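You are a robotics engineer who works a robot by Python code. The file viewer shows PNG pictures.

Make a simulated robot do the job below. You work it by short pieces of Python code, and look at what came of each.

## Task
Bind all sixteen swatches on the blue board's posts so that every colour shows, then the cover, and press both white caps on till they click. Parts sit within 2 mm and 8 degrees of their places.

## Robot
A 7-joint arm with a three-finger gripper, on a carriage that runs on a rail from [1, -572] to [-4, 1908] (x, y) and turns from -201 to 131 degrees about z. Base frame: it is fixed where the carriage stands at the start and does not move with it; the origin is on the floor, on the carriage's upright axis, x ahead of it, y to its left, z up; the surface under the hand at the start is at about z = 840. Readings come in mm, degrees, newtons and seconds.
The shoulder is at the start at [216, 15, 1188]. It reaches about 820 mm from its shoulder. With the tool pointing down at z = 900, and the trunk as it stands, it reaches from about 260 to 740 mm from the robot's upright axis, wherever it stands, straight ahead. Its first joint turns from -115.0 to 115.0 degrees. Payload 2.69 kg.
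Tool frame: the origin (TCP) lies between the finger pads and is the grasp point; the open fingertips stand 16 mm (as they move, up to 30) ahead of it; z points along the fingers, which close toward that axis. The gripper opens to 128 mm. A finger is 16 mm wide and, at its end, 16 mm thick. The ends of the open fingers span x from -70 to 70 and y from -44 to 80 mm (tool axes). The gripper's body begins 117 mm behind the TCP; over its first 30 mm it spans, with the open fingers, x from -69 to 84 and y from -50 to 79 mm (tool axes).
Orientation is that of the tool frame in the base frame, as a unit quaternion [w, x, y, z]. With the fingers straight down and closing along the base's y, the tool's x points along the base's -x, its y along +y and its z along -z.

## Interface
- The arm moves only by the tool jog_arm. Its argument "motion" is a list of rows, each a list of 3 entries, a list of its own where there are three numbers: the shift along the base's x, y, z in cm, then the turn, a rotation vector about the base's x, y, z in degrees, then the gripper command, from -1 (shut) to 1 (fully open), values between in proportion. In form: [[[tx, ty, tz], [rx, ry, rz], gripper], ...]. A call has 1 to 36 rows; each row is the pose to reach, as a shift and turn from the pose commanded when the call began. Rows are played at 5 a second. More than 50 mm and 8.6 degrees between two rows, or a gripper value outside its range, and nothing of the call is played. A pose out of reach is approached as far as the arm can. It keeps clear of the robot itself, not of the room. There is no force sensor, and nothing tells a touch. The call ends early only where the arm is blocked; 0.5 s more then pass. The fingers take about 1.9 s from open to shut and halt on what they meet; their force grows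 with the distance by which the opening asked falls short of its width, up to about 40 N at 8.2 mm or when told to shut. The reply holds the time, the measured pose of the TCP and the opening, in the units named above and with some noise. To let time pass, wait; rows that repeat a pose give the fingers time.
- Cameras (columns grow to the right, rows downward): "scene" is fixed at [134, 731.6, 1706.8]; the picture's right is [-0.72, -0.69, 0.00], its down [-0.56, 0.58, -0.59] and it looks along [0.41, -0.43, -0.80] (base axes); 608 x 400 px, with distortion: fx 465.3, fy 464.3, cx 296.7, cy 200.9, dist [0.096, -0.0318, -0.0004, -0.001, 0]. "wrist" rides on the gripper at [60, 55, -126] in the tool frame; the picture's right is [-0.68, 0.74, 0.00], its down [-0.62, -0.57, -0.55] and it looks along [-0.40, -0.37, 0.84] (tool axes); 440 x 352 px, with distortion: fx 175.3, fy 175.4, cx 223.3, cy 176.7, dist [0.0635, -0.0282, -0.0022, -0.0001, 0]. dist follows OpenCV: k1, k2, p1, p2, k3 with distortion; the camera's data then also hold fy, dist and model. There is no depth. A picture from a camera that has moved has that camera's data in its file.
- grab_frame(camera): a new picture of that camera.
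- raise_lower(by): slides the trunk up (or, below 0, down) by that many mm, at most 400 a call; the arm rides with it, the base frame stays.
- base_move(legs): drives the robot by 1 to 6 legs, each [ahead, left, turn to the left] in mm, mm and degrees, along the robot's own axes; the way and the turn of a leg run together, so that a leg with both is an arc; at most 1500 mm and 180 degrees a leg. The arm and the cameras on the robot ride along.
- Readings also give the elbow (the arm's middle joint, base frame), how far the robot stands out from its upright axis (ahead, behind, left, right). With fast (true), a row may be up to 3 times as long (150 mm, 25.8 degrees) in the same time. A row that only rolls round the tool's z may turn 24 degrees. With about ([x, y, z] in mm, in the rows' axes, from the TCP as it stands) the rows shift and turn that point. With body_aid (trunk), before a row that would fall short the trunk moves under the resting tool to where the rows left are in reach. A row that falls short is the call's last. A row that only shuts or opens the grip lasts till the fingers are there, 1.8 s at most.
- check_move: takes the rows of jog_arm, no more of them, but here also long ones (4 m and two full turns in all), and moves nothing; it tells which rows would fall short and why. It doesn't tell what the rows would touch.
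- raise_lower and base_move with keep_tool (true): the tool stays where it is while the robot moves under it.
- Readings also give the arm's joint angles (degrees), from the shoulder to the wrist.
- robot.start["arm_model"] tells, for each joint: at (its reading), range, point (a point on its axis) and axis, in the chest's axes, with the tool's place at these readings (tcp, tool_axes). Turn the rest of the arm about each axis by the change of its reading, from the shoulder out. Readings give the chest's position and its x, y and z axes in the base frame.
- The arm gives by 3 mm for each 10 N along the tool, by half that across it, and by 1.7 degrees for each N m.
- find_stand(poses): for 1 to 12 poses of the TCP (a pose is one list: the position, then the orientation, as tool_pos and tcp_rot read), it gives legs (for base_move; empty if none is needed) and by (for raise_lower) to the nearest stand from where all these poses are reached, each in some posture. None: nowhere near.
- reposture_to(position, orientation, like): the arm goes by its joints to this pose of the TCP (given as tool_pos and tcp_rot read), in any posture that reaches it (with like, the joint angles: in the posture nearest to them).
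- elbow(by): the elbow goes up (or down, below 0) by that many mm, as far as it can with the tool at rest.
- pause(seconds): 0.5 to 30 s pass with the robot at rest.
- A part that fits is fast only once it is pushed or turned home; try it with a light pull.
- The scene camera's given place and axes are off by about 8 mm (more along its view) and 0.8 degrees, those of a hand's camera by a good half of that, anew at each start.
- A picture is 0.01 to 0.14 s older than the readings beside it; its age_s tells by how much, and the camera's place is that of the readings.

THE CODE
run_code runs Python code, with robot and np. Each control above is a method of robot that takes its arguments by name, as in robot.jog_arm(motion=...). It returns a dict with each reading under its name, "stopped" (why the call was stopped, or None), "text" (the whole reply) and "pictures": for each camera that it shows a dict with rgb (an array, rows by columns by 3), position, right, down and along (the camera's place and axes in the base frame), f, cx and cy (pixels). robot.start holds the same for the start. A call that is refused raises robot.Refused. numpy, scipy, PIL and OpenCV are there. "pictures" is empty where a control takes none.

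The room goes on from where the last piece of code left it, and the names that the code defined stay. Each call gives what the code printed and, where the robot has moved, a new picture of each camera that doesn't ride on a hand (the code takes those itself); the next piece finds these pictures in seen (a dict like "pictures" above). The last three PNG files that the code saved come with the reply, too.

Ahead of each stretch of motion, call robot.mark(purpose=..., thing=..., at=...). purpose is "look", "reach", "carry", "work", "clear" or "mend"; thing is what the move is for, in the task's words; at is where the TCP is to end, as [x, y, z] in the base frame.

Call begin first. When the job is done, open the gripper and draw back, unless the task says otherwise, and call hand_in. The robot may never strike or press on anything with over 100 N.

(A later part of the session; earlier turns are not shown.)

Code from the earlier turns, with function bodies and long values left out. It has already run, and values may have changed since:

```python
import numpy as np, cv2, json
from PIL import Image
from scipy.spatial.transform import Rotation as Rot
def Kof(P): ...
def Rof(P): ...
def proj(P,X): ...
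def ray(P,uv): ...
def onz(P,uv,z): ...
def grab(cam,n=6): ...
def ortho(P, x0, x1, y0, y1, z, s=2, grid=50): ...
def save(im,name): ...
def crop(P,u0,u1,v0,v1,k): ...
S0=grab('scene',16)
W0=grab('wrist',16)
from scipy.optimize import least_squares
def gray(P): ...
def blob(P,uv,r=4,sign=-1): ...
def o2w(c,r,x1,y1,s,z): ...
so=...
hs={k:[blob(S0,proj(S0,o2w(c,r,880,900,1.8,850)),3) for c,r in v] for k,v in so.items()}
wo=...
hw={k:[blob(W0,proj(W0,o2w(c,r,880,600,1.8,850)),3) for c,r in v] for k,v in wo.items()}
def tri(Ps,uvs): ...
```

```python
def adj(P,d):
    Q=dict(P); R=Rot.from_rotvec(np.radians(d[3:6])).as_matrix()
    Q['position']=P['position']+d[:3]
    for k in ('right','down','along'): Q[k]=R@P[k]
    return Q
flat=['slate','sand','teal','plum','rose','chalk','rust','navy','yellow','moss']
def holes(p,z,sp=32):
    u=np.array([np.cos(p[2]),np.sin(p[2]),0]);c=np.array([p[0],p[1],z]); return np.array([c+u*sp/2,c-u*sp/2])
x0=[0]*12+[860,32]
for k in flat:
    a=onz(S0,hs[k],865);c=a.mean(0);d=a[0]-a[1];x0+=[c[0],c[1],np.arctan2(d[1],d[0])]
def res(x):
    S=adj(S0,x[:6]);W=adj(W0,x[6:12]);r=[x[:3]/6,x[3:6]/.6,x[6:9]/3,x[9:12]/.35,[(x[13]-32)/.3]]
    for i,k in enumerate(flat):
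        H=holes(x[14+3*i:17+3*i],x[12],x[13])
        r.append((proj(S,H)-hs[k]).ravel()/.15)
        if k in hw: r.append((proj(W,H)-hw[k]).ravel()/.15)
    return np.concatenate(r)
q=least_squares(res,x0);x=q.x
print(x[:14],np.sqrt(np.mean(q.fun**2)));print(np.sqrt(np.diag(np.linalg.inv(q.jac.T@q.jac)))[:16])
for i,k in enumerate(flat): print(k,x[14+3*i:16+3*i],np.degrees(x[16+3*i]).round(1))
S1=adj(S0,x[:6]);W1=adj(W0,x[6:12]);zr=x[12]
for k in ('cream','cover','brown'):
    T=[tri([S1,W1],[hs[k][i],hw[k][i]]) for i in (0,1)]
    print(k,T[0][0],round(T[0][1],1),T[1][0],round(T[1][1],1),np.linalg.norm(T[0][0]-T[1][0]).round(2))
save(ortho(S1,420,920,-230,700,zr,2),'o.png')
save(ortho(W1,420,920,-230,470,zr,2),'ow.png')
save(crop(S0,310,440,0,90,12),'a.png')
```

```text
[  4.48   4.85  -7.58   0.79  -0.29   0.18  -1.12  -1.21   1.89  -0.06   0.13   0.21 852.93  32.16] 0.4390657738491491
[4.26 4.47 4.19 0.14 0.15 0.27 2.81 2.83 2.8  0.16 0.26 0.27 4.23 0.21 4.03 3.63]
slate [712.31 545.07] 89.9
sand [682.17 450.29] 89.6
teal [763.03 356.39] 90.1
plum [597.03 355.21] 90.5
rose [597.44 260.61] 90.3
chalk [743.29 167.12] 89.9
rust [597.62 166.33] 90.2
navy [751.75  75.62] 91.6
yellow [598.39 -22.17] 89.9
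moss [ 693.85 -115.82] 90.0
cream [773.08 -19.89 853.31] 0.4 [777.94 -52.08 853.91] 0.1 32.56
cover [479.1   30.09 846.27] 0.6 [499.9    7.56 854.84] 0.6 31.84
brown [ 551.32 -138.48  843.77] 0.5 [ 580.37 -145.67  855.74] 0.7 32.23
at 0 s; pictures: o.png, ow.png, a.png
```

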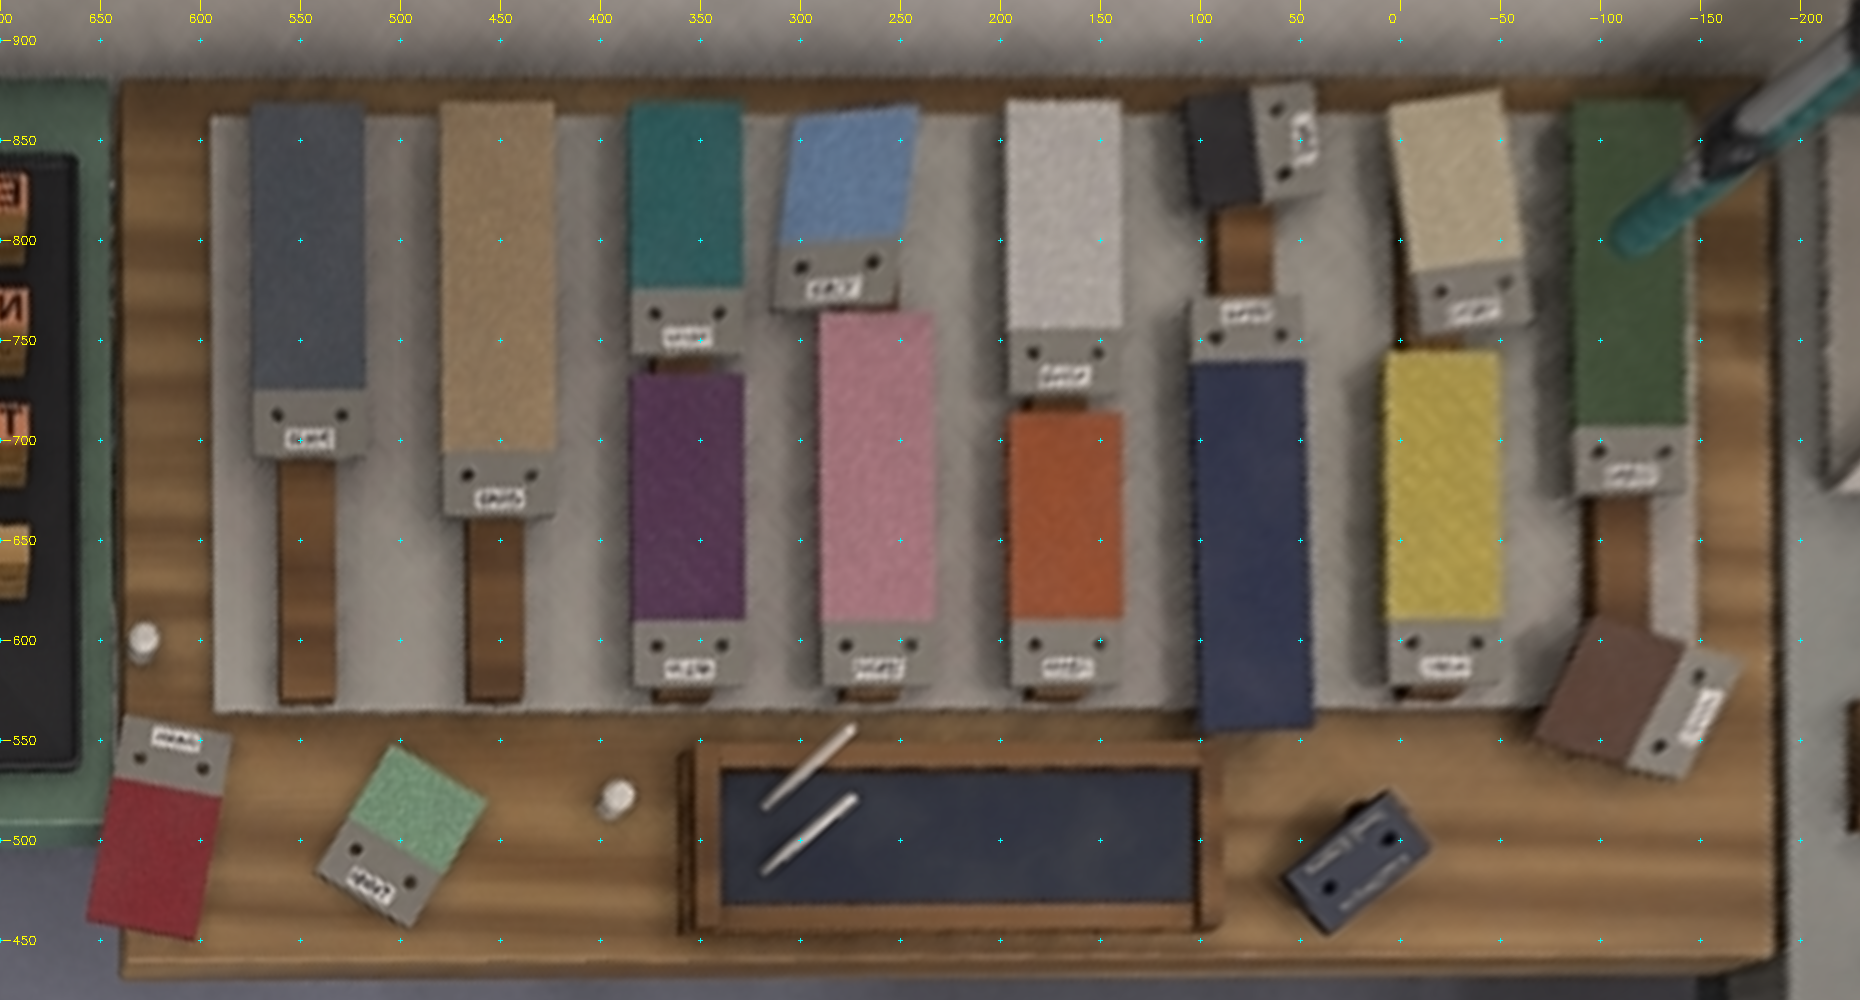

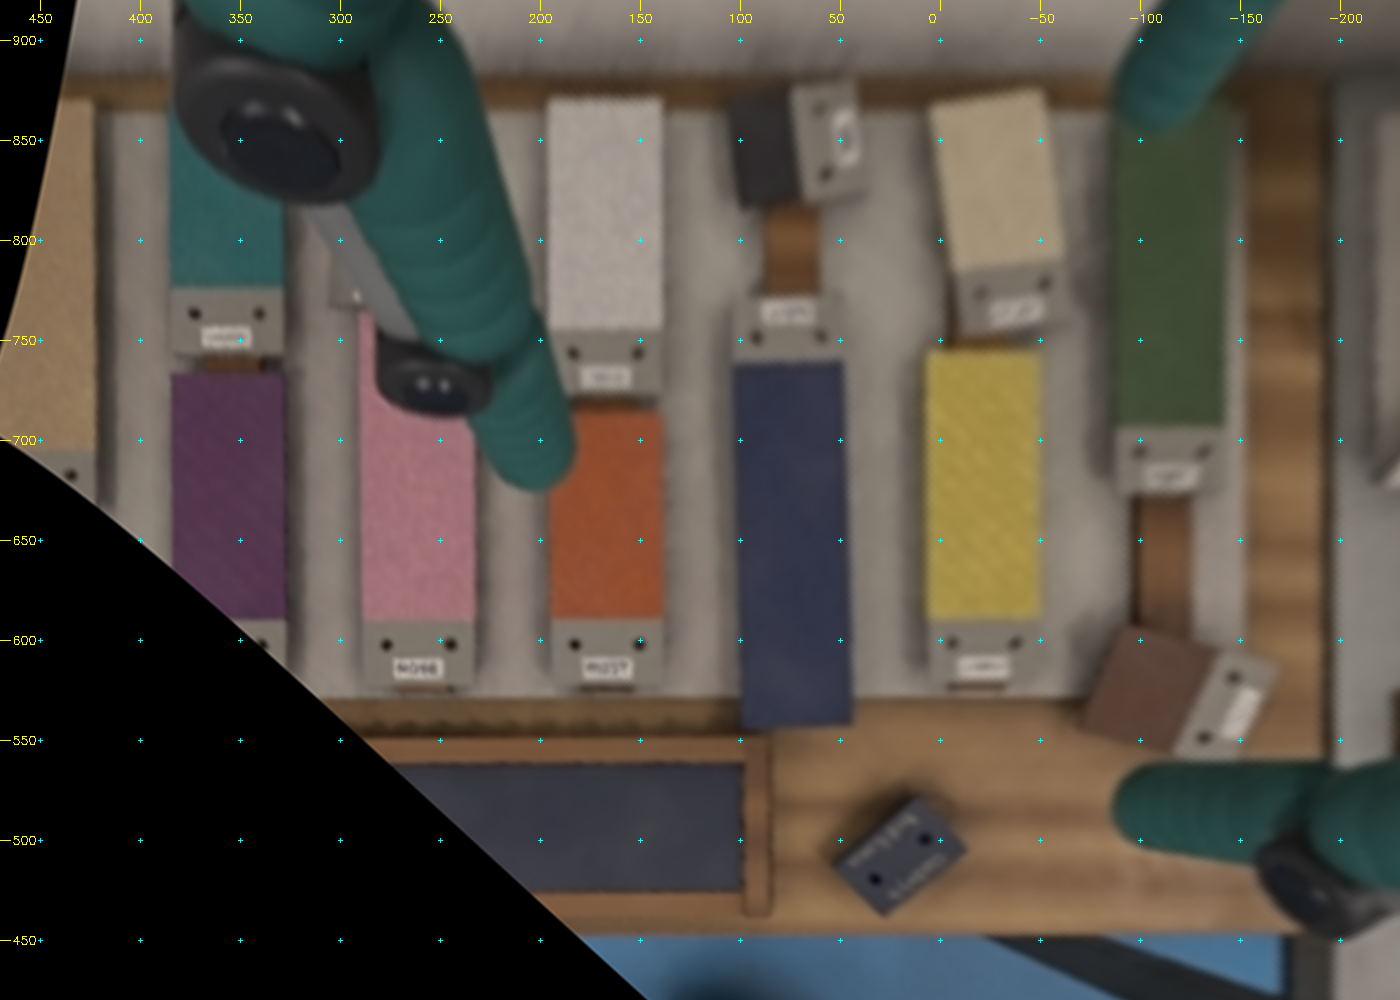

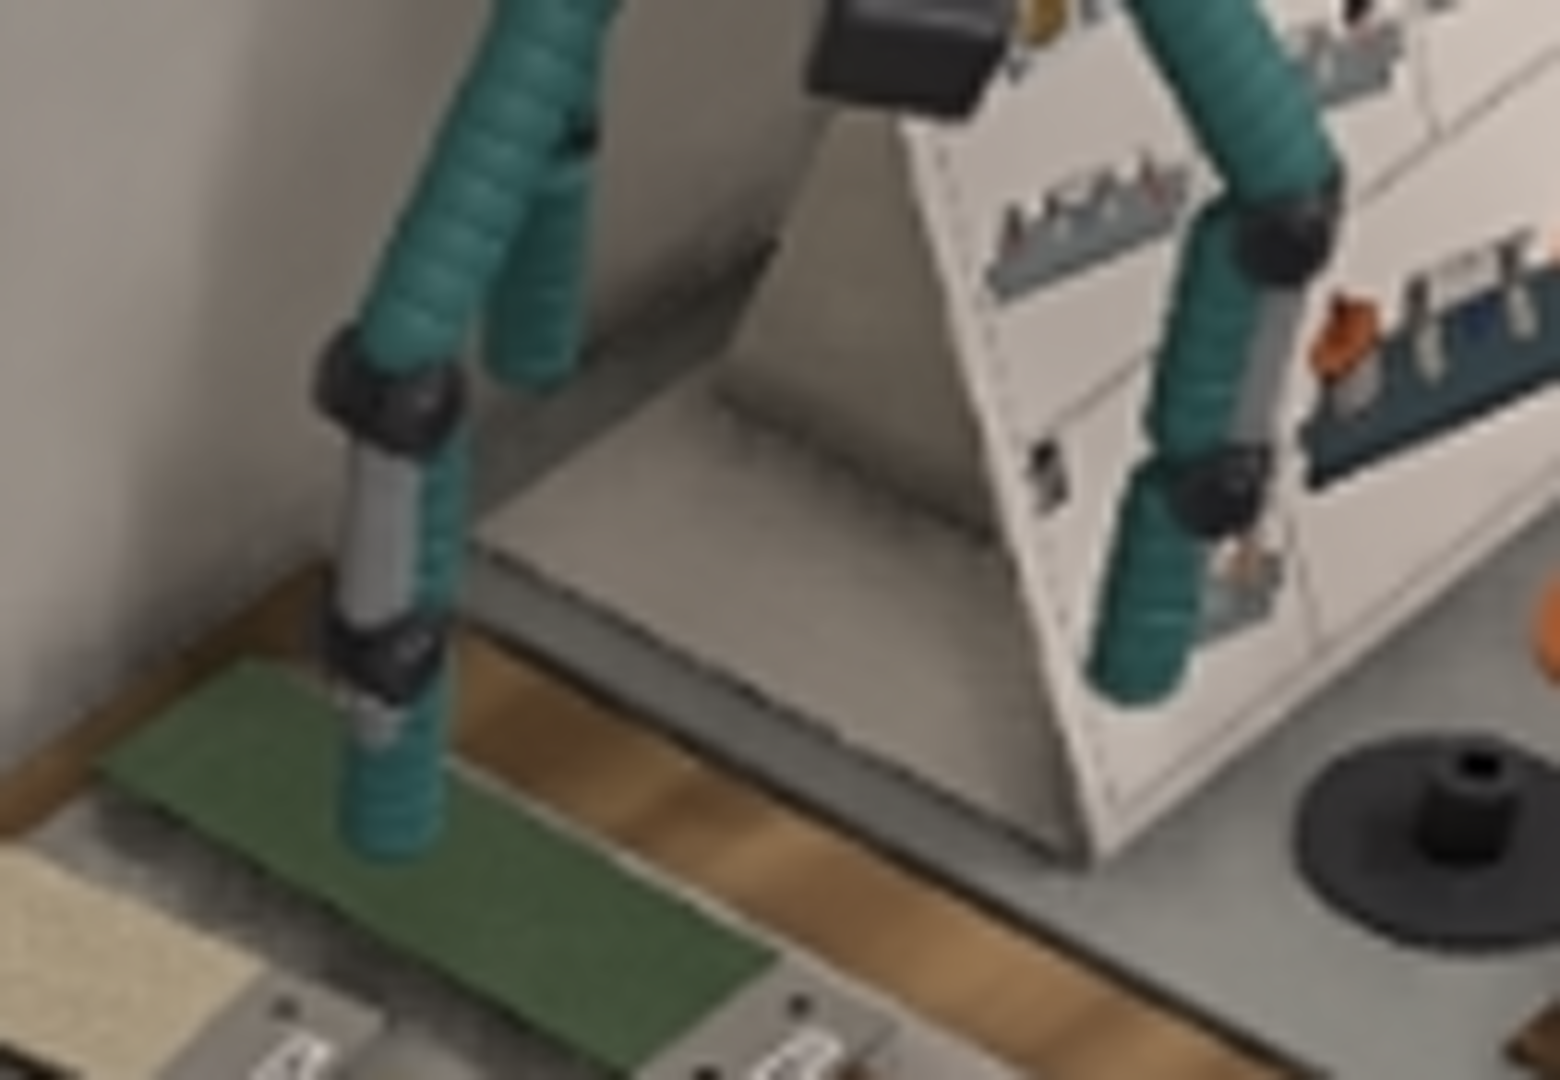

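```python
from scipy.spatial.transform import Slerp
from scipy.ndimage import uniform_filter1d
R0=np.diag([-1.,1,-1])
def Rz(a): return Rot.from_euler('z',a,degrees=True).as_matrix()
def Rx(a): return Rot.from_euler('x',a,degrees=True).as_matrix()
def Ry(a): return Rot.from_euler('y',a,degrees=True).as_matrix()
def Y(a): return Rz(a)@R0
def q2R(q): return Rot.from_quat([q[1],q[2],q[3],q[0]]).as_matrix()
def R2q(R): q=Rot.from_matrix(R).as_quat(); return [q[3],q[0],q[1],q[2]]
def rv(R): return np.degrees(Rot.from_matrix(R).as_rotvec())
CMD=dict(p=np.array([586.1,86.7,1147.]),R=R0.copy(),g=128.)
def mkrows(wps,sm=1.4):
    # wps: (p,R,opening,speed mm/row); None keeps the value
    p,R,g=CMD['p'],CMD['R'],CMD['g'];K=20
    Ps=[p];Qs=[Rot.from_matrix(R).as_quat()];Gs=[g]
    for w in wps:
        p1=p if w[0] is None else np.array(w[0],float);R1=R if w[1] is None else w[1];g1=g if w[2] is None else w[2];v=w[3]
        d=rv(R1@R.T);n=max(np.linalg.norm(p1-p)/v,np.linalg.norm(d)/min(8.3,max(v*.4,2.)),abs(g1-g)/13,.05)
        m=int(np.ceil(n*K))
        for t in np.arange(1,m+1)/m:
            Ps.append(p+(p1-p)*t);Gs.append(g+(g1-g)*t)
            q=Rot.from_matrix(Rot.from_rotvec(np.radians(d)*t).as_matrix()@R).as_quat()
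            Qs.append(q if q@Qs[-1]>0 else -q)
        p,R,g=p1,R1,g1
    A=np.c_[np.array(Ps),np.array(Qs),np.array(Gs)];h=int(sm*K/2)
    if h>0:
        A=np.r_[np.repeat(A[:1],h,0),A,np.repeat(A[-1:],h,0)]
        A=uniform_filter1d(A,2*h+1,axis=0,mode='nearest')
    n=int(np.ceil((len(A)-1)/K));ii=np.round(np.linspace(0,len(A)-1,n+1)).astype(int)[1:]
    return [(a[:3],Rot.from_quat(a[3:7]).as_matrix(),a[7]) for a in A[ii]]
def rel(rows):
    return [[((p-CMD['p'])/10).tolist(),rv(R@CMD['R'].T).tolist(),float(np.clip(g/64-1,-1,1))] for p,R,g in rows]
LAST=robot.start;LOG=[]
def report(r):
    global LAST;LAST=r
    p=np.array(r['tool_pos']);R=q2R(r['tcp_rot']);LOG.append((r['time_s'],p,R,dict(CMD),r['grip_width']))
    print('t',r['time_s'],'pos',p,'err',p-CMD['p'],'rot err',rv(R@CMD['R'].T),'grip',r['grip_width'],'j',r['joint angles'],'stopped',r['stopped'])
def play(rows):
    while rows:
        part,rows=rows[:36],rows[36:]
        r=robot.jog_arm(motion=rel(part))
        CMD.update(p=part[-1][0].copy(),R=part[-1][1].copy(),g=part[-1][2]);report(r)
        if r['stopped']: print(r['text']);raise RuntimeError('stopped')
    return r
def go(wps,sm=1.4): return play(mkrows(wps,sm))
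def chk(wps):
    r=robot.check_move(motion=rel([(np.array(w[0],float),w[1],CMD['g']) for w in wps]));print(r['text'])
chk([((650,80,1070),Y(-70)),((700,70,990),Y(-140)),((722,63,930),Y(-180)),((722,63,872),Y(-180)),((722,63,940),Y(-180)),((512,270,950),Y(-90)),((512,290,875),Y(-90))])
for xx in (735,740,745):
    print(xx);chk([((xx,0,872),Y(0))])
A=np.array([np.r_[P['position'],P['right'],P['along']] for P in [robot.grab_frame(camera='wrist')['pictures']['wrist'] for i in range(20)]])
np.set_printoptions(precision=4);print(A.mean(0),A.std(0));np.set_printoptions(precision=2)
print([m for m in dir(robot) if not m.startswith('_')])
```

```text
every row is in reach
735
every row is in reach
740
every row is in reach
745
would fall short: row 1 (row 1: the arm is stretched; short by 7.0 mm and 0.0 degrees; no clear posture reaches the last pose from here; it does with the tool turned by [11.0, -11.0, 0.0] degrees about the base axes; with body_aid the robot looks for a place from which the rows are in reach)
[ 526.3     142.1    1273.        0.6766    0.7364   -0.002     0.4027   -0.3723   -0.8362] [0. 0. 0. 0. 0. 0. 0. 0. 0.]
['Refused', 'start']
at 0 s; pictures: scene
```

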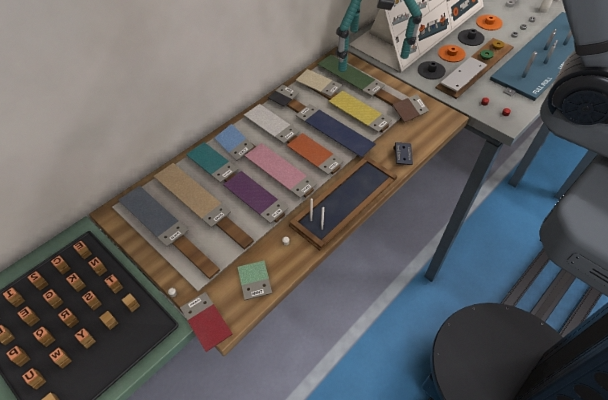

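```python
V=[dict(W=W0,S=S0,p=np.array([586.1,86.7,1147.]),R=R0.copy(),g=128.1)]
def snap(n=6,scene=True):
    v=dict(W=grab('wrist',n),p=np.array(LAST['tool_pos']),R=q2R(LAST['tcp_rot']),g=LAST['grip_width'],cmd=dict(CMD))
    if scene: v['S']=grab('scene',n)
    V.append(v);return v
robot.mark(purpose='reach',thing='navy swatch',at=[722,63,872])
go([((630,80,1070),Y(-70),118,40)]);snap()
go([((680,72,990),Y(-130),106,40)]);snap()
go([((722,63,915),Y(-180),96,40)]);snap()
for i in (1,2,3):
    save(crop(V[i]['W'],0,440,0,352,3),f'w{i}.png')
    P=V[i]['W'];print((P['position']-V[i]['p'])@V[i]['R'],Rof(P)@V[i]['R'])
```

```text
t 2.4 pos [ 629.6   79.5 1068.8] err [-0.4 -0.5 -1.2] rot err [ 0.04  0.25 -0.05] grip 119.4 j [-13.7, 7.8, 35.5, 80.9, -21.0, 75.3, 54.8] stopped None
t 4.7 pos [678.8  74.  990. ] err [-1.2  2.   0. ] rot err [ 0.   0.  -0.1] grip 105.9 j [-19.1, 16.5, 53.0, 66.0, -19.9, 71.8, 112.8] stopped None
t 6.8 pos [721.3  63.4 914.5] err [-0.7  0.4 -0.5] rot err [ 0.    0.34 -0.23] grip 97.1 j [-17.4, 15.4, 73.5, 40.1, -22.3, 78.7, 159.9] stopped None
[  60.12   55.91 -126.69] [[-0.68  0.74  0.  ]
 [-0.62 -0.57 -0.55]
 [-0.4  -0.37  0.84]]
[  59.81   55.66 -126.4 ] [[-0.68  0.74  0.  ]
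 [-0.62 -0.56 -0.55]
 [-0.4  -0.37  0.84]]
[  60.57   54.66 -125.86] [[-0.68  0.74  0.  ]
 [-0.62 -0.57 -0.55]
 [-0.4  -0.37  0.84]]
at 7 s; pictures: scene, w1.png, w2.png, w3.png
```

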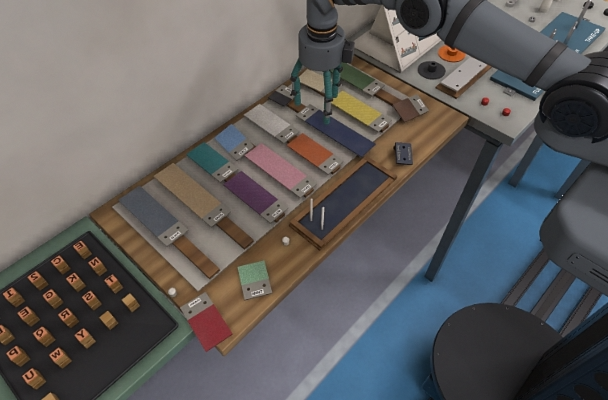

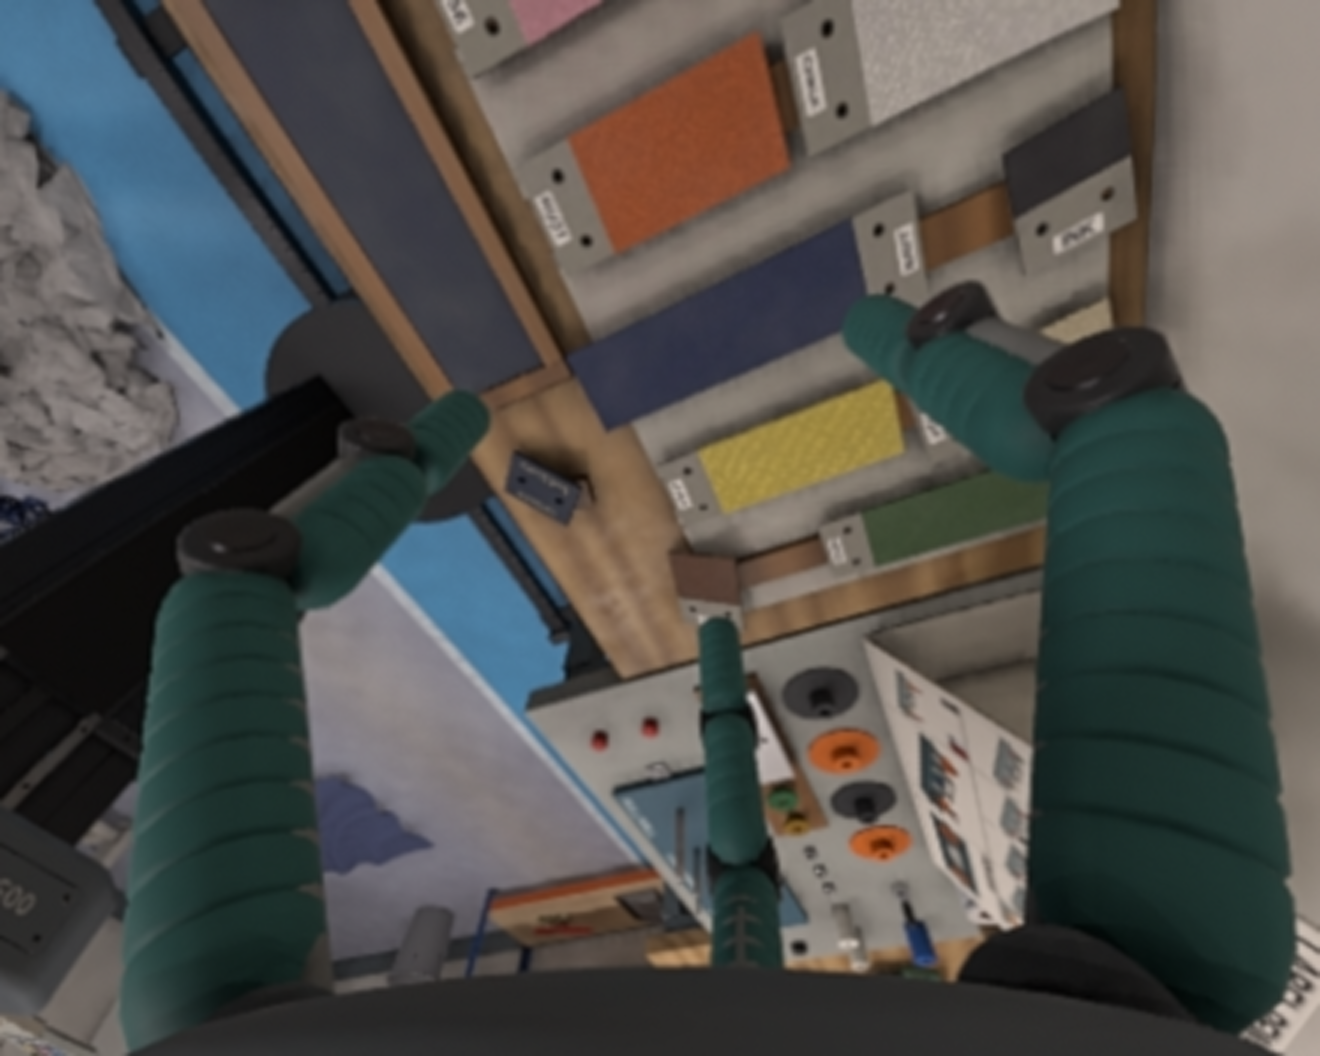

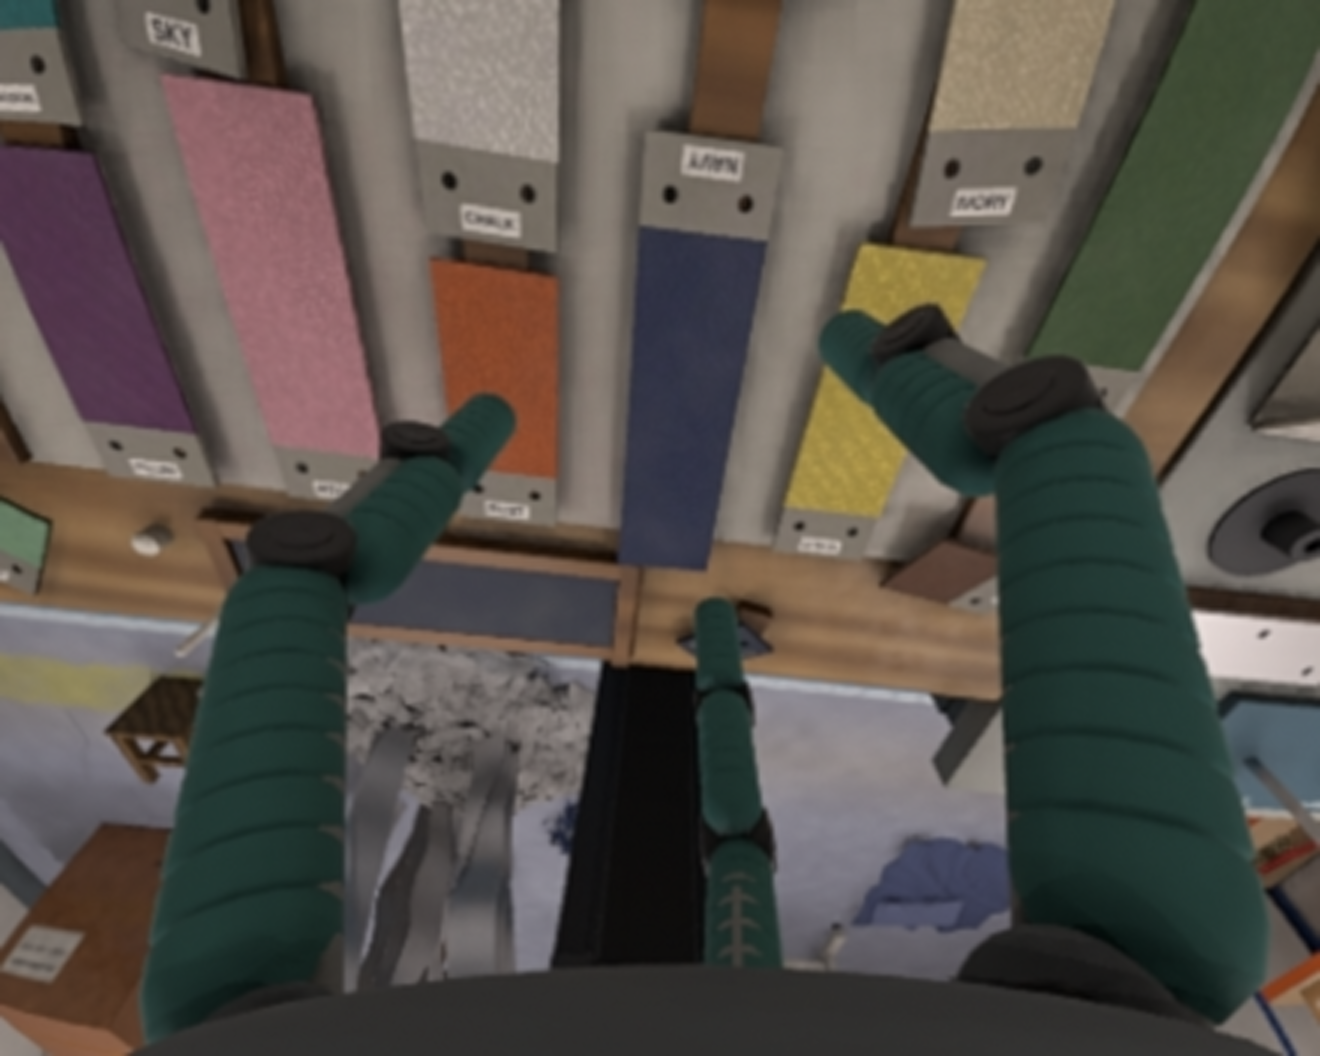

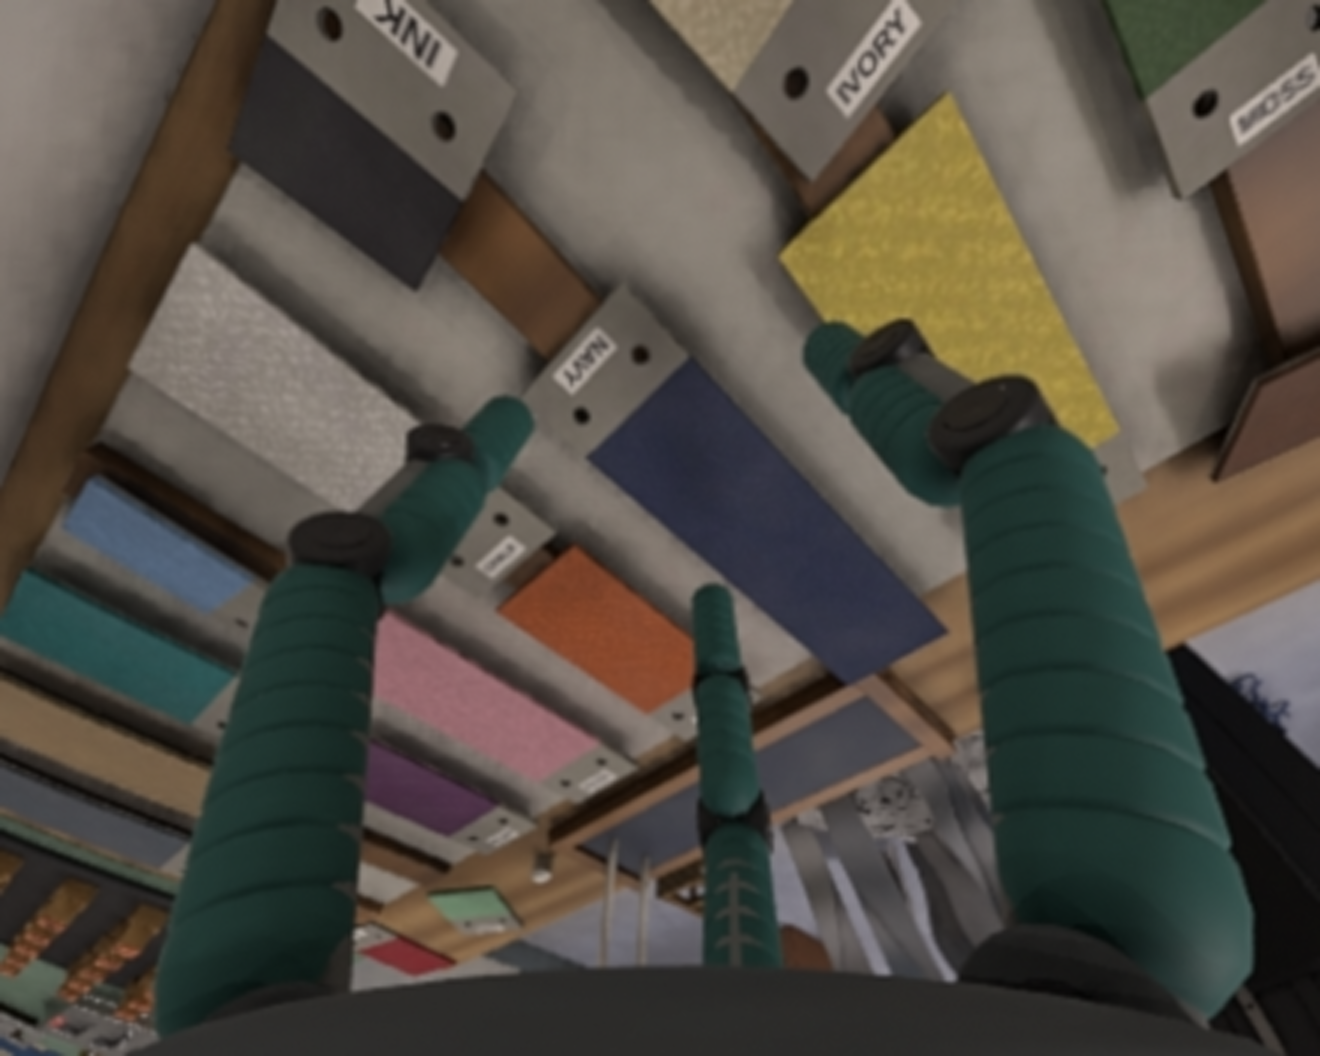

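```python
H={k:holes(x[14+3*i:17+3*i],x[12],32) for i,k in enumerate(flat)}
for k in ('cream','cover','brown'): H[k]=np.array([tri([S1,W1],[hs[k][i],hw[k][i]])[0] for i in (0,1)])
H['ink']=onz(S1,hs['ink'],zr)
pick={1:{'rose':[None,(490,25)],'rust':[(558,176),(586,241)],'chalk':[(826,27),(842,109)],'navy':[(878,230),None],'ink':[(1042,229),(1107,193)],'yellow':[(687,470),(700,510)],'moss':[(849,531),(857,560)],'cover':[(521,481),(559,500)]},
2:{'teal':[None,(37,64)],'chalk':[(449,180),(528,193)],'navy':[(670,194),(745,204)],'cream':[(951,168),(1033,165)],'plum':[(116,445),(180,452)],'rose':[(302,468),None],'rust':[None,(535,495)],'yellow':[(799,526),(852,531)]},
3:{'ink':[(444,126),(329,23)],'cream':[(796,82),None],'moss':[(1205,103),None],'navy':[(582,415),(640,354)],'chalk':[(457,561),(501,519)],'rose':[(565,783),(600,762)]}}
OBS=[]
for k in hw:
    for j in (0,1): OBS.append((0,k,j,hw[k][j]))
for i,d in pick.items():
    for k,v in d.items():
        for j in (0,1):
            if v[j] is None: continue
            uv=np.array(v[j])/3-1/3; dist=np.linalg.norm(H[k][j]-V[i]['W']['position'])
            OBS.append((i,k,j,blob(V[i]['W'],uv,int(np.clip(round(1400/dist),3,8)))))
def mount(P,m,e=None):
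    # m: shift and turn in the camera's own axes; e: error of this reading in base axes
    R=Rof(P);Q=dict(P);Q['position']=P['position']+m[:3]@R
    Rn=Rot.from_rotvec(np.radians(m[3:6])).as_matrix()@R
    Q['right'],Q['down'],Q['along']=Rn
    return Q if e is None else adj(Q,e)
names=list(H)
def unpack(x):
    o=12+6*4+1;Hh={}
    for k in names:
        a=x[o:o+5];o+=5
        u=np.array([np.cos(a[3])*np.cos(a[4]),np.sin(a[3])*np.cos(a[4]),np.sin(a[4])]);Hh[k]=np.array([a[:3]+16*u,a[:3]-16*u])
    return Hh
x0=list(x[:6])+[0]*6+[0]*24+[853]
for k in names:
    d=H[k][0]-H[k][1];x0+=list(H[k].mean(0))+[np.arctan2(d[1],d[0]),np.arcsin(d[2]/np.linalg.norm(d))]
def res(x):
    S=adj(S0,x[:6]);Ws=[mount(V[i]['W'],x[6:12],x[12+6*i:18+6*i]) for i in range(4)];Hh=unpack(x)
    r=[x[:3]/6,x[3:6]/.6,x[6:9]/3,x[9:12]/.35,(x[12:36].reshape(4,6)/[.3,.3,.3,.08,.08,.08]).ravel()]
    for k in names:
        r.append((proj(S,Hh[k])-hs[k]).ravel()/.12)
        if k in flat: r.append((Hh[k][:,2]-x[36])/.1)
    r.append(np.concatenate([(proj(Ws[i],Hh[k][j])-uv)/.15 for i,k,j,uv in OBS]))
    return np.concatenate(r)
q=least_squares(res,x0,loss='soft_l1',f_scale=2);xb=q.x;sd=np.sqrt(np.diag(np.linalg.inv(q.jac.T@q.jac)))
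print('scene',xb[:6],'mount',xb[6:12],sd[6:12],'z',xb[36],sd[36],'rms',np.sqrt(np.mean(q.fun**2)));print(xb[12:36].reshape(4,6))
Hh=unpack(xb)
for k in names: print(k,Hh[k][0],Hh[k][1])
rr=q.fun[-2*len(OBS):].reshape(-1,2)*.15
for o,e in zip(OBS,rr):
    if np.linalg.norm(e)>.25: print(o[:3],e)
```

```text
scene [  8.09   1.33 -14.62   0.58  -0.36   0.03] mount [-1.12  5.03 -0.15 -0.22  0.45  0.43] [0.61 1.8  2.65 0.07 0.15 0.22] z 853.867076302579 3.2210635544559785 rms 4.604502912389361
[[-0.02 -0.02 -0.07  0.01 -0.04 -0.01]
 [-0.08 -0.02  0.08 -0.04  0.15  0.  ]
 [ 0.18 -0.07  0.29 -0.07 -0.11 -0.05]
 [-0.09  0.11 -0.28  0.01 -0.06  0.06]]
slate [712.1  554.4  853.87] [712.04 522.4  853.87]
sand [682.23 460.32 853.87] [682.01 428.32 853.86]
teal [762.45 366.52 853.87] [762.44 334.52 853.84]
plum [597.46 366.15 853.88] [597.5  334.15 853.88]
rose [597.73 271.91 853.88] [597.81 239.91 853.87]
chalk [743.28 178.36 853.82] [743.05 146.36 853.88]
rust [597.94 177.96 853.86] [598.05 145.96 853.89]
navy [750.97  87.24 853.86] [751.68  55.25 853.89]
yellow [598.61  -9.96 853.89] [598.5  -41.96 853.85]
moss [ 693.85 -104.08  853.84] [ 693.81 -136.08  853.88]
cream [773.3  -24.99 853.57] [777.81 -56.67 854.25]
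cover [479.51  26.4  847.57] [500.39   3.63 855.93]
brown [ 551.73 -142.99  844.42] [ 580.57 -150.18  856.28]
ink [832.38  52.77 853.86] [864.14  56.61 854.01]
(0, 'cream', 0) [0.01 0.27]
(1, 'yellow', 1) [1.27 5.47]
(3, 'chalk', 0) [7.21 4.76]
at 7 s; pictures: none, as the robot has not moved
```

```python
OBS=[o for o in OBS if o[:3] not in ((1,'yellow',1),(3,'chalk',0))]
q=least_squares(res,xb,loss='soft_l1',f_scale=2);xb=q.x;Hh=unpack(xb)
print('scene',xb[:6],'mount',xb[6:12],'z',xb[36],'rms',np.sqrt(np.mean(q.fun**2)))
MP=np.mean([(v['W']['position']-v['p'])@v['R'] for v in V],0)
MR=Rot.from_matrix([Rof(v['W'])@v['R'] for v in V]).mean().as_matrix()
np.set_printoptions(precision=4);print(MP,MR);print([rv(Rof(v['W'])@v['R']@MR.T) for v in V]);np.set_printoptions(precision=2)
MP=np.array([60.2,55.4,-126.1])
def toolcam(m):
    P=dict(W0);P['position']=MP.copy();P['right'],P['down'],P['along']=MR
    return mount(P,m)
def fing(op):
    R=op/2+8;return np.array([[R*np.cos(a),R*np.sin(a)] for a in np.radians([90,-30,210])])
def draw(P,img,curves,box,k,col=(255,255,0)):
    u0,u1,v0,v1=box;im=crop(dict(rgb=img),u0,u1,v0,v1,k).copy()
    for c in curves:
        uv=(proj(P,c)-[u0,v0]+.5)*k-.5
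        if len(uv)==1: cv2.drawMarker(im,tuple(np.round(uv[0]).astype(int)),col,0,9,1)
        else: cv2.polylines(im,[np.round(uv*16).astype(np.int32)],False,col,1,cv2.LINE_AA,4)
    return im
def circ(c,r,n=40):
    a=np.linspace(0,2*np.pi,n);return np.c_[c[0]+r*np.cos(a),c[1]+r*np.sin(a),np.full(n,c[2])]
C=toolcam(xb[6:12]);print(C['position'])
ims=[]
for v,tz in ((V[0],16),(V[3],25)):
    row=[]
    for f in fing(v['g']):
        u,w_=np.round(proj(C,np.r_[f,tz])).astype(int)
        row.append(draw(C,v['W']['rgb'],[circ(np.r_[f,tz],8),circ(np.r_[f,tz-15],8)],(u-25,u+25,w_-20,w_+30),11))
    ims.append(np.hstack(row))
save(np.vstack(ims),'a.png')
Sc=adj(S0,xb[:6]);ims=[]
for v,tz,box in ((V[0],16,(325,425,0,80)),(V[3],25,(275,375,60,140))):
    cs=[circ(np.r_[f,tz],8)@v['R'].T+v['p'] for f in fing(v['g'])]
    ims.append(draw(Sc,v['S']['rgb'],cs,box,9))
save(np.hstack(ims),'b.png')
```

```text
scene [  8.16   0.85 -14.95   0.56  -0.35   0.07] mount [-1.28  5.04 -0.17 -0.21  0.42  0.45] z 854.0940274027887 rms 0.5287341116494488
[  60.0723   55.406  -126.2396] [[-0.6768  0.7361  0.0018]
 [-0.6162 -0.5652 -0.5485]
 [-0.4028 -0.3723  0.8361]]
[array([-0.0083,  0.0013,  0.0234]), array([-0.034 , -0.0369, -0.0338]), array([ 0.0152, -0.0085,  0.0668]), array([ 0.0271,  0.0441, -0.0563])]
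[  58.03   51.67 -129.01]
at 7 s; pictures: a.png, b.png
```

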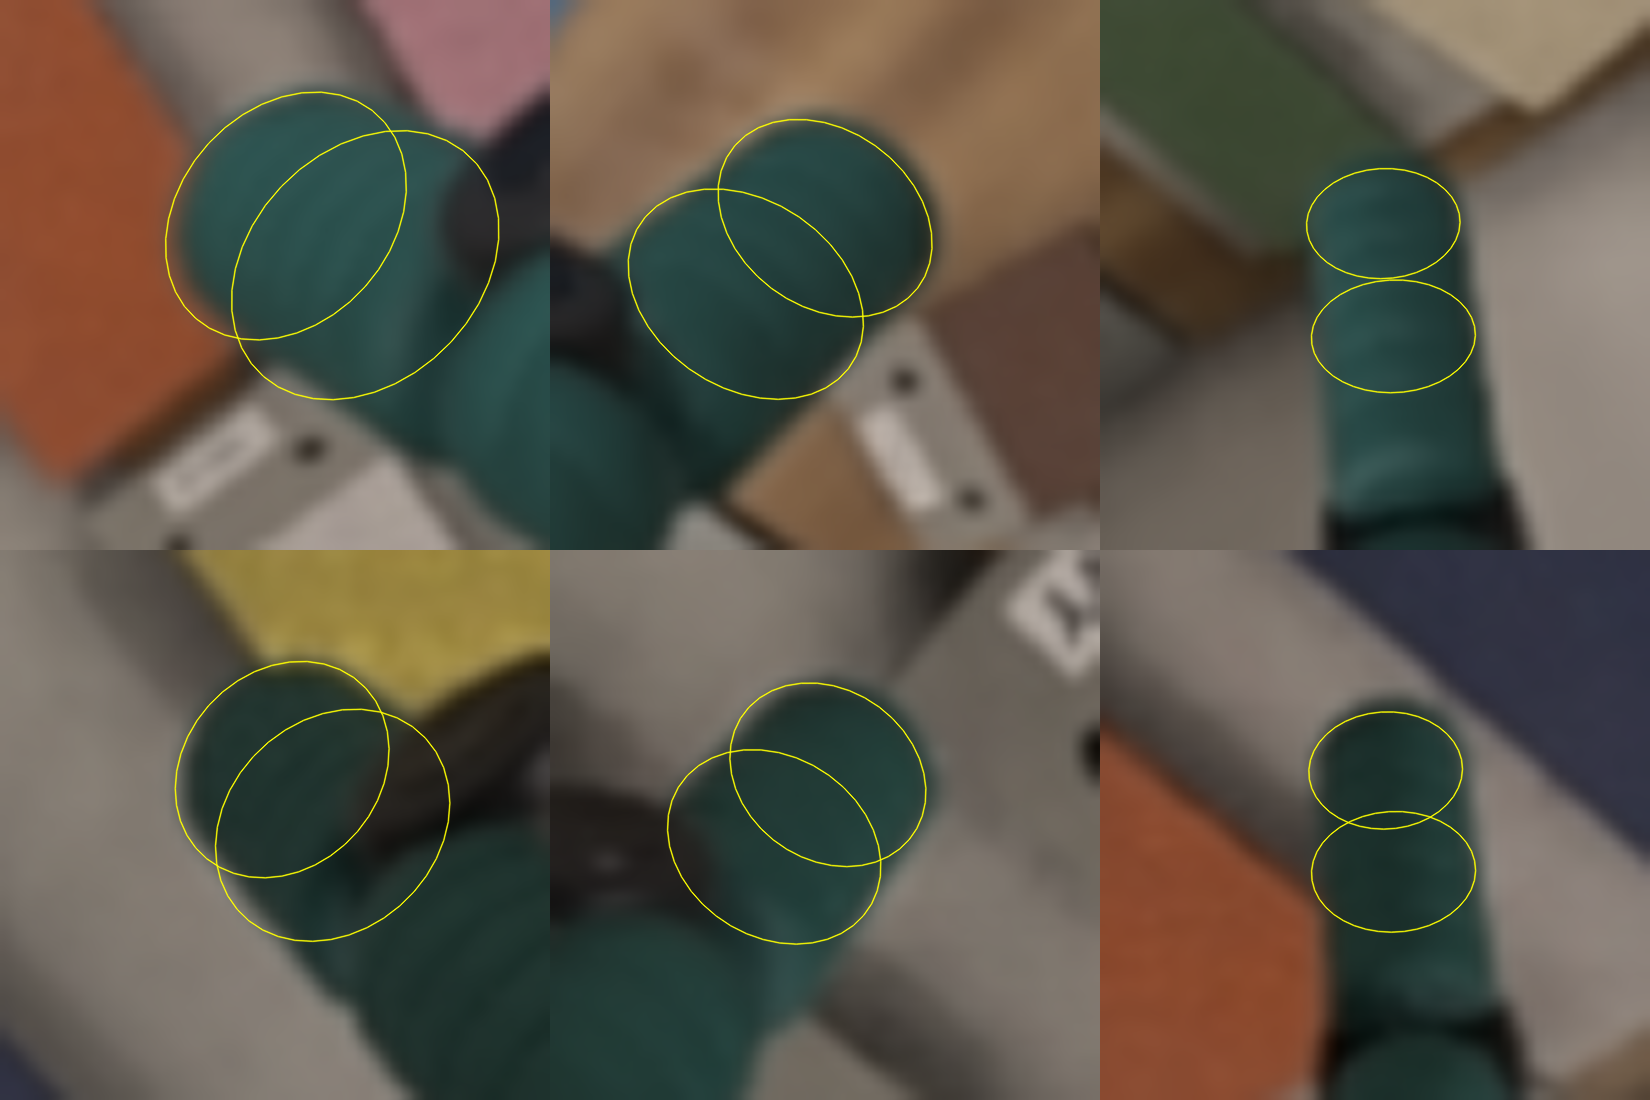

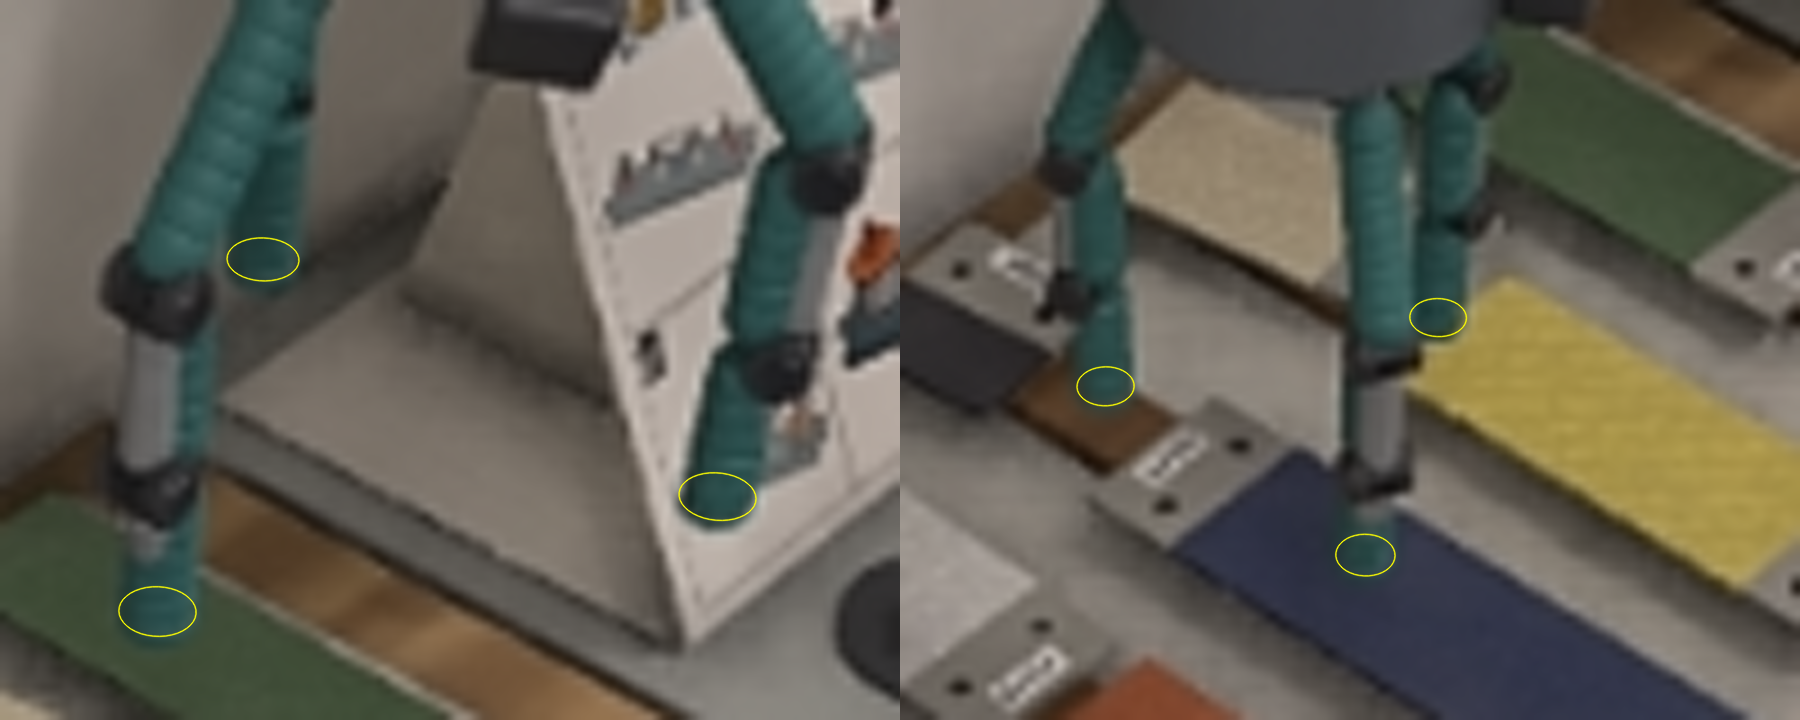

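```python
from scipy.ndimage import map_coordinates
def samp(img,uv):
    uv=np.asarray(uv);return np.stack([map_coordinates(img[...,c],[uv[...,1],uv[...,0]],order=1,mode='nearest') for c in range(3)],-1)
def edge(img,uv,n,L=4,minc=18):
    t=np.arange(-L,L+.01,.25);pr=samp(img,uv+t[:,None]*n)
    gr=np.linalg.norm(pr[4:]-pr[:-4],axis=1);i=np.argmax(gr);t0=t[i+2]
    t=t0+np.arange(-2.25,2.26,.25);pr=samp(img,uv+t[:,None]*n);a,b=pr[:2].mean(0),pr[-2:].mean(0)
    if np.linalg.norm(b-a)<minc: return None
    s=(pr-a)@(b-a)/((b-a)@(b-a))
    return uv+n*(t[-1]+.125-np.clip(s,-.1,1.1).sum()*.25)
def tipedges(P,img,c,up,span=95):
    cs=circ(np.zeros(3),8,73)[:-1]@up[1].T+c;uv=proj(P,cs);c0=proj(P,c);d=c0-proj(P,c+up[0]*10);d/=np.linalg.norm(d);out=[]
    for i in range(0,72,2):
        t=uv[(i+1)%72]-uv[i-1];n=np.array([t[1],-t[0]]);n/=np.linalg.norm(n)
        if n@(uv[i]-c0)<0:n=-n
        if n@d>np.cos(np.radians(span)):
            e=edge(img,uv[i],n,3.5)
            if e is not None: out.append(e)
    return np.array(out)
def sdf(o,d,f,tz,rad,fil):
    t0=((np.r_[f,tz]-o)*d).sum(1);X=o+d[:,None,:]*(t0[:,None]+np.linspace(-14,14,141))[...,None]
    a=np.linalg.norm(X[...,:2]-f,axis=-1)-(rad-fil);b=X[...,2]-(tz-fil)
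    return (np.hypot(np.maximum(a,0),np.maximum(b,0))+np.minimum(np.maximum(a,b),0)-fil).min(1)
tz0=[16,19.5,23,25];FE=[];FS=[]
for i,v in enumerate(V):
    for j,f in enumerate(fing(v['g'])):
        FE.append((i,j,tipedges(C,v['W']['rgb'],np.r_[f,tz0[i]+1],(np.array([0,0,-1.]),np.eye(3)),80)))
        if i in (0,3): FS.append((i,j,tipedges(Sc,v['S']['rgb'],v['R']@np.r_[f,tz0[i]+1.5]+v['p'],(np.array([0,0,1.]),v['R']),85)))
nb=len(xb)
def toolpose(P):
    R=Rof(P).T@MR;return P['position']-R@MP,R
def res2(x):
    r=[res(x[:nb])];C=toolcam(x[6:12]);S=adj(S0,x[:6]);tz=[16]+list(x[nb:nb+3]);rad,fil=x[nb+3:nb+5];op=x[nb+5:nb+9]
    for i,j,E in FE:
        r.append(sdf(C['position'],ray(C,E),fing(op[i])[j],tz[i],rad,fil)/.45)
    for i,j,E in FS:
        if len(E)==0: continue
        p,R=toolpose(adj(V[i]['W'],x[12+6*i:18+6*i]));r.append(sdf((S['position']-p)@R,ray(S,E)@R,fing(op[i])[j],tz[i],rad,fil)/1.)
    r.append((op-[v['g'] for v in V[:4]])/.3);r.append([(fil-2)/2,(rad-8)/.3])
    return np.concatenate(r)
q=least_squares(res2,np.r_[xb,tz0[1:],8,2,[v['g'] for v in V]],loss='soft_l1',f_scale=1.5,max_nfev=25);xc=q.x;sd=np.sqrt(np.diag(np.linalg.inv(q.jac.T@q.jac)))
print('scene',xc[:6],'mount',xc[6:12],sd[6:12],'z',xc[36],sd[36],'rms',np.sqrt(np.mean(q.fun**2)));print(xc[12:36].reshape(4,6));print(xc[nb:],sd[nb:])
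Hh=unpack(xc);print(Hh['navy'],toolcam(xc[6:12])['position'])
n0=len(res(xc[:nb]));print(np.sqrt(np.mean(q.fun[:n0]**2)))
for i,j,E in FE+FS: print(i,j,len(E),q.fun[n0:n0+len(E)].mean().round(2),q.fun[n0:n0+len(E)].std().round(2),end=' | ');n0+=len(E)
```

```text
scene [  9.48   1.92 -11.87   0.57  -0.29   0.01] mount [-1.76  6.26 -1.79 -0.17  0.45  0.36] [0.22 0.25 0.29 0.06 0.07 0.05] z 856.0176642085779 0.4608571724648912 rms 0.9384020736179848
[[-0.07  0.26 -0.09  0.09 -0.03  0.04]
 [ 0.03  0.14  0.04  0.03  0.08  0.03]
 [ 0.28 -0.26  0.44 -0.06 -0.17  0.  ]
 [-0.24 -0.15 -0.26 -0.03 -0.05  0.06]]
[ 18.55  22.39  24.4    7.6   -4.29 128.17 119.42 106.03  96.67] [0.37 0.37 0.35 0.05 6.61 0.22 0.23 0.23 0.23]
[[750.95  87.51 855.99]
 [751.66  55.51 856.02]] [  58.25   51.24 -131.04]
0.569733204196903
0 0 17 -0.29 0.14 | 0 1 16 -0.21 0.14 | 0 2 16 0.62 1.45 | 1 0 14 0.47 1.46 | 1 1 17 -0.22 0.22 | 1 2 16 0.04 0.75 | 2 0 16 -0.01 0.29 | 2 1 16 -0.19 0.13 | 2 2 16 0.91 2.09 | 3 0 16 0.01 0.18 | 3 1 16 0.03 0.21 | 3 2 16 0.68 1.97 | 0 0 17 0.16 0.26 | 0 1 17 -0.07 0.19 | 0 2 15 0.38 1.31 | 3 0 17 0.22 1.71 | 3 1 18 0.16 1.47 | 3 2 11 -0.32 0.63 |
at 7 s; pictures: none, as the robot has not moved
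```

```python
MT=xc[6:12].copy();SC=xc[:6].copy();Sc=adj(S0,SC);C=toolcam(MT);ZR=xc[36]
Ws=[mount(V[i]['W'],MT,xc[12+6*i:18+6*i]) for i in range(4)]
def tipz(op): return 30-75*(1-np.sqrt(1-((op/2+8-28.4)/75)**2))
# height of flat things by matching the views
def zscan(Ps,box,zs):
    out=[]
    for z in zs:
        I=[cv2.GaussianBlur(ortho(P,*box,z,1.5,0).astype(np.float32),(0,0),1.5) for P in Ps]
        I=[np.concatenate([cv2.Sobel(i,cv2.CV_32F,1,0).ravel(),cv2.Sobel(i,cv2.CV_32F,0,1).ravel()]) for i in I]
        out.append(np.mean([np.corrcoef(I[0],i)[0,1] for i in I[1:]]))
    return zs[int(np.argmax(out))],round(max(out),2)
zs=np.arange(832,866,.5)
print('mint',zscan([Sc,Ws[3]],(455,560,440,545),zs))
print('mat corner',zscan([Sc,Ws[0],Ws[1]],(560,590,5,30),zs))
print('board end',zscan([Sc,Ws[0],Ws[2]],(462,535,75,120),zs))
print('rail',zscan([Sc,Ws[0],Ws[1],Ws[2],Ws[3]],(785,808,50,95),zs))
for k in ('mint','red'):
    print(k,[np.linalg.norm(np.diff(onz(Sc,hs[k],z),axis=0)).round(2) for z in (840,845,850)],onz(Sc,hs[k],845))
save(crop(Ws[3],130,250,255,330,12),'a.png')
save(crop(Ws[2],0,270,140,240,7),'b.png')
save(crop(S0,280,340,190,255,18),'c.png')
```

```text
mint (np.float64(842.0), np.float64(0.48))
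mat corner (np.float64(844.0), np.float64(0.88))
board end (np.float64(851.0), np.float64(0.47))
rail (np.float64(847.5), np.float64(0.74))
mint [np.float64(32.17), np.float64(31.99), np.float64(31.8)] [[501.39 513.59 845.  ]
 [484.7  486.31 845.  ]]
red [np.float64(32.12), np.float64(31.93), np.float64(31.75)] [[547.33 622.   845.  ]
 [541.88 590.53 845.  ]]
at 7 s; pictures: a.png, b.png, c.png
```

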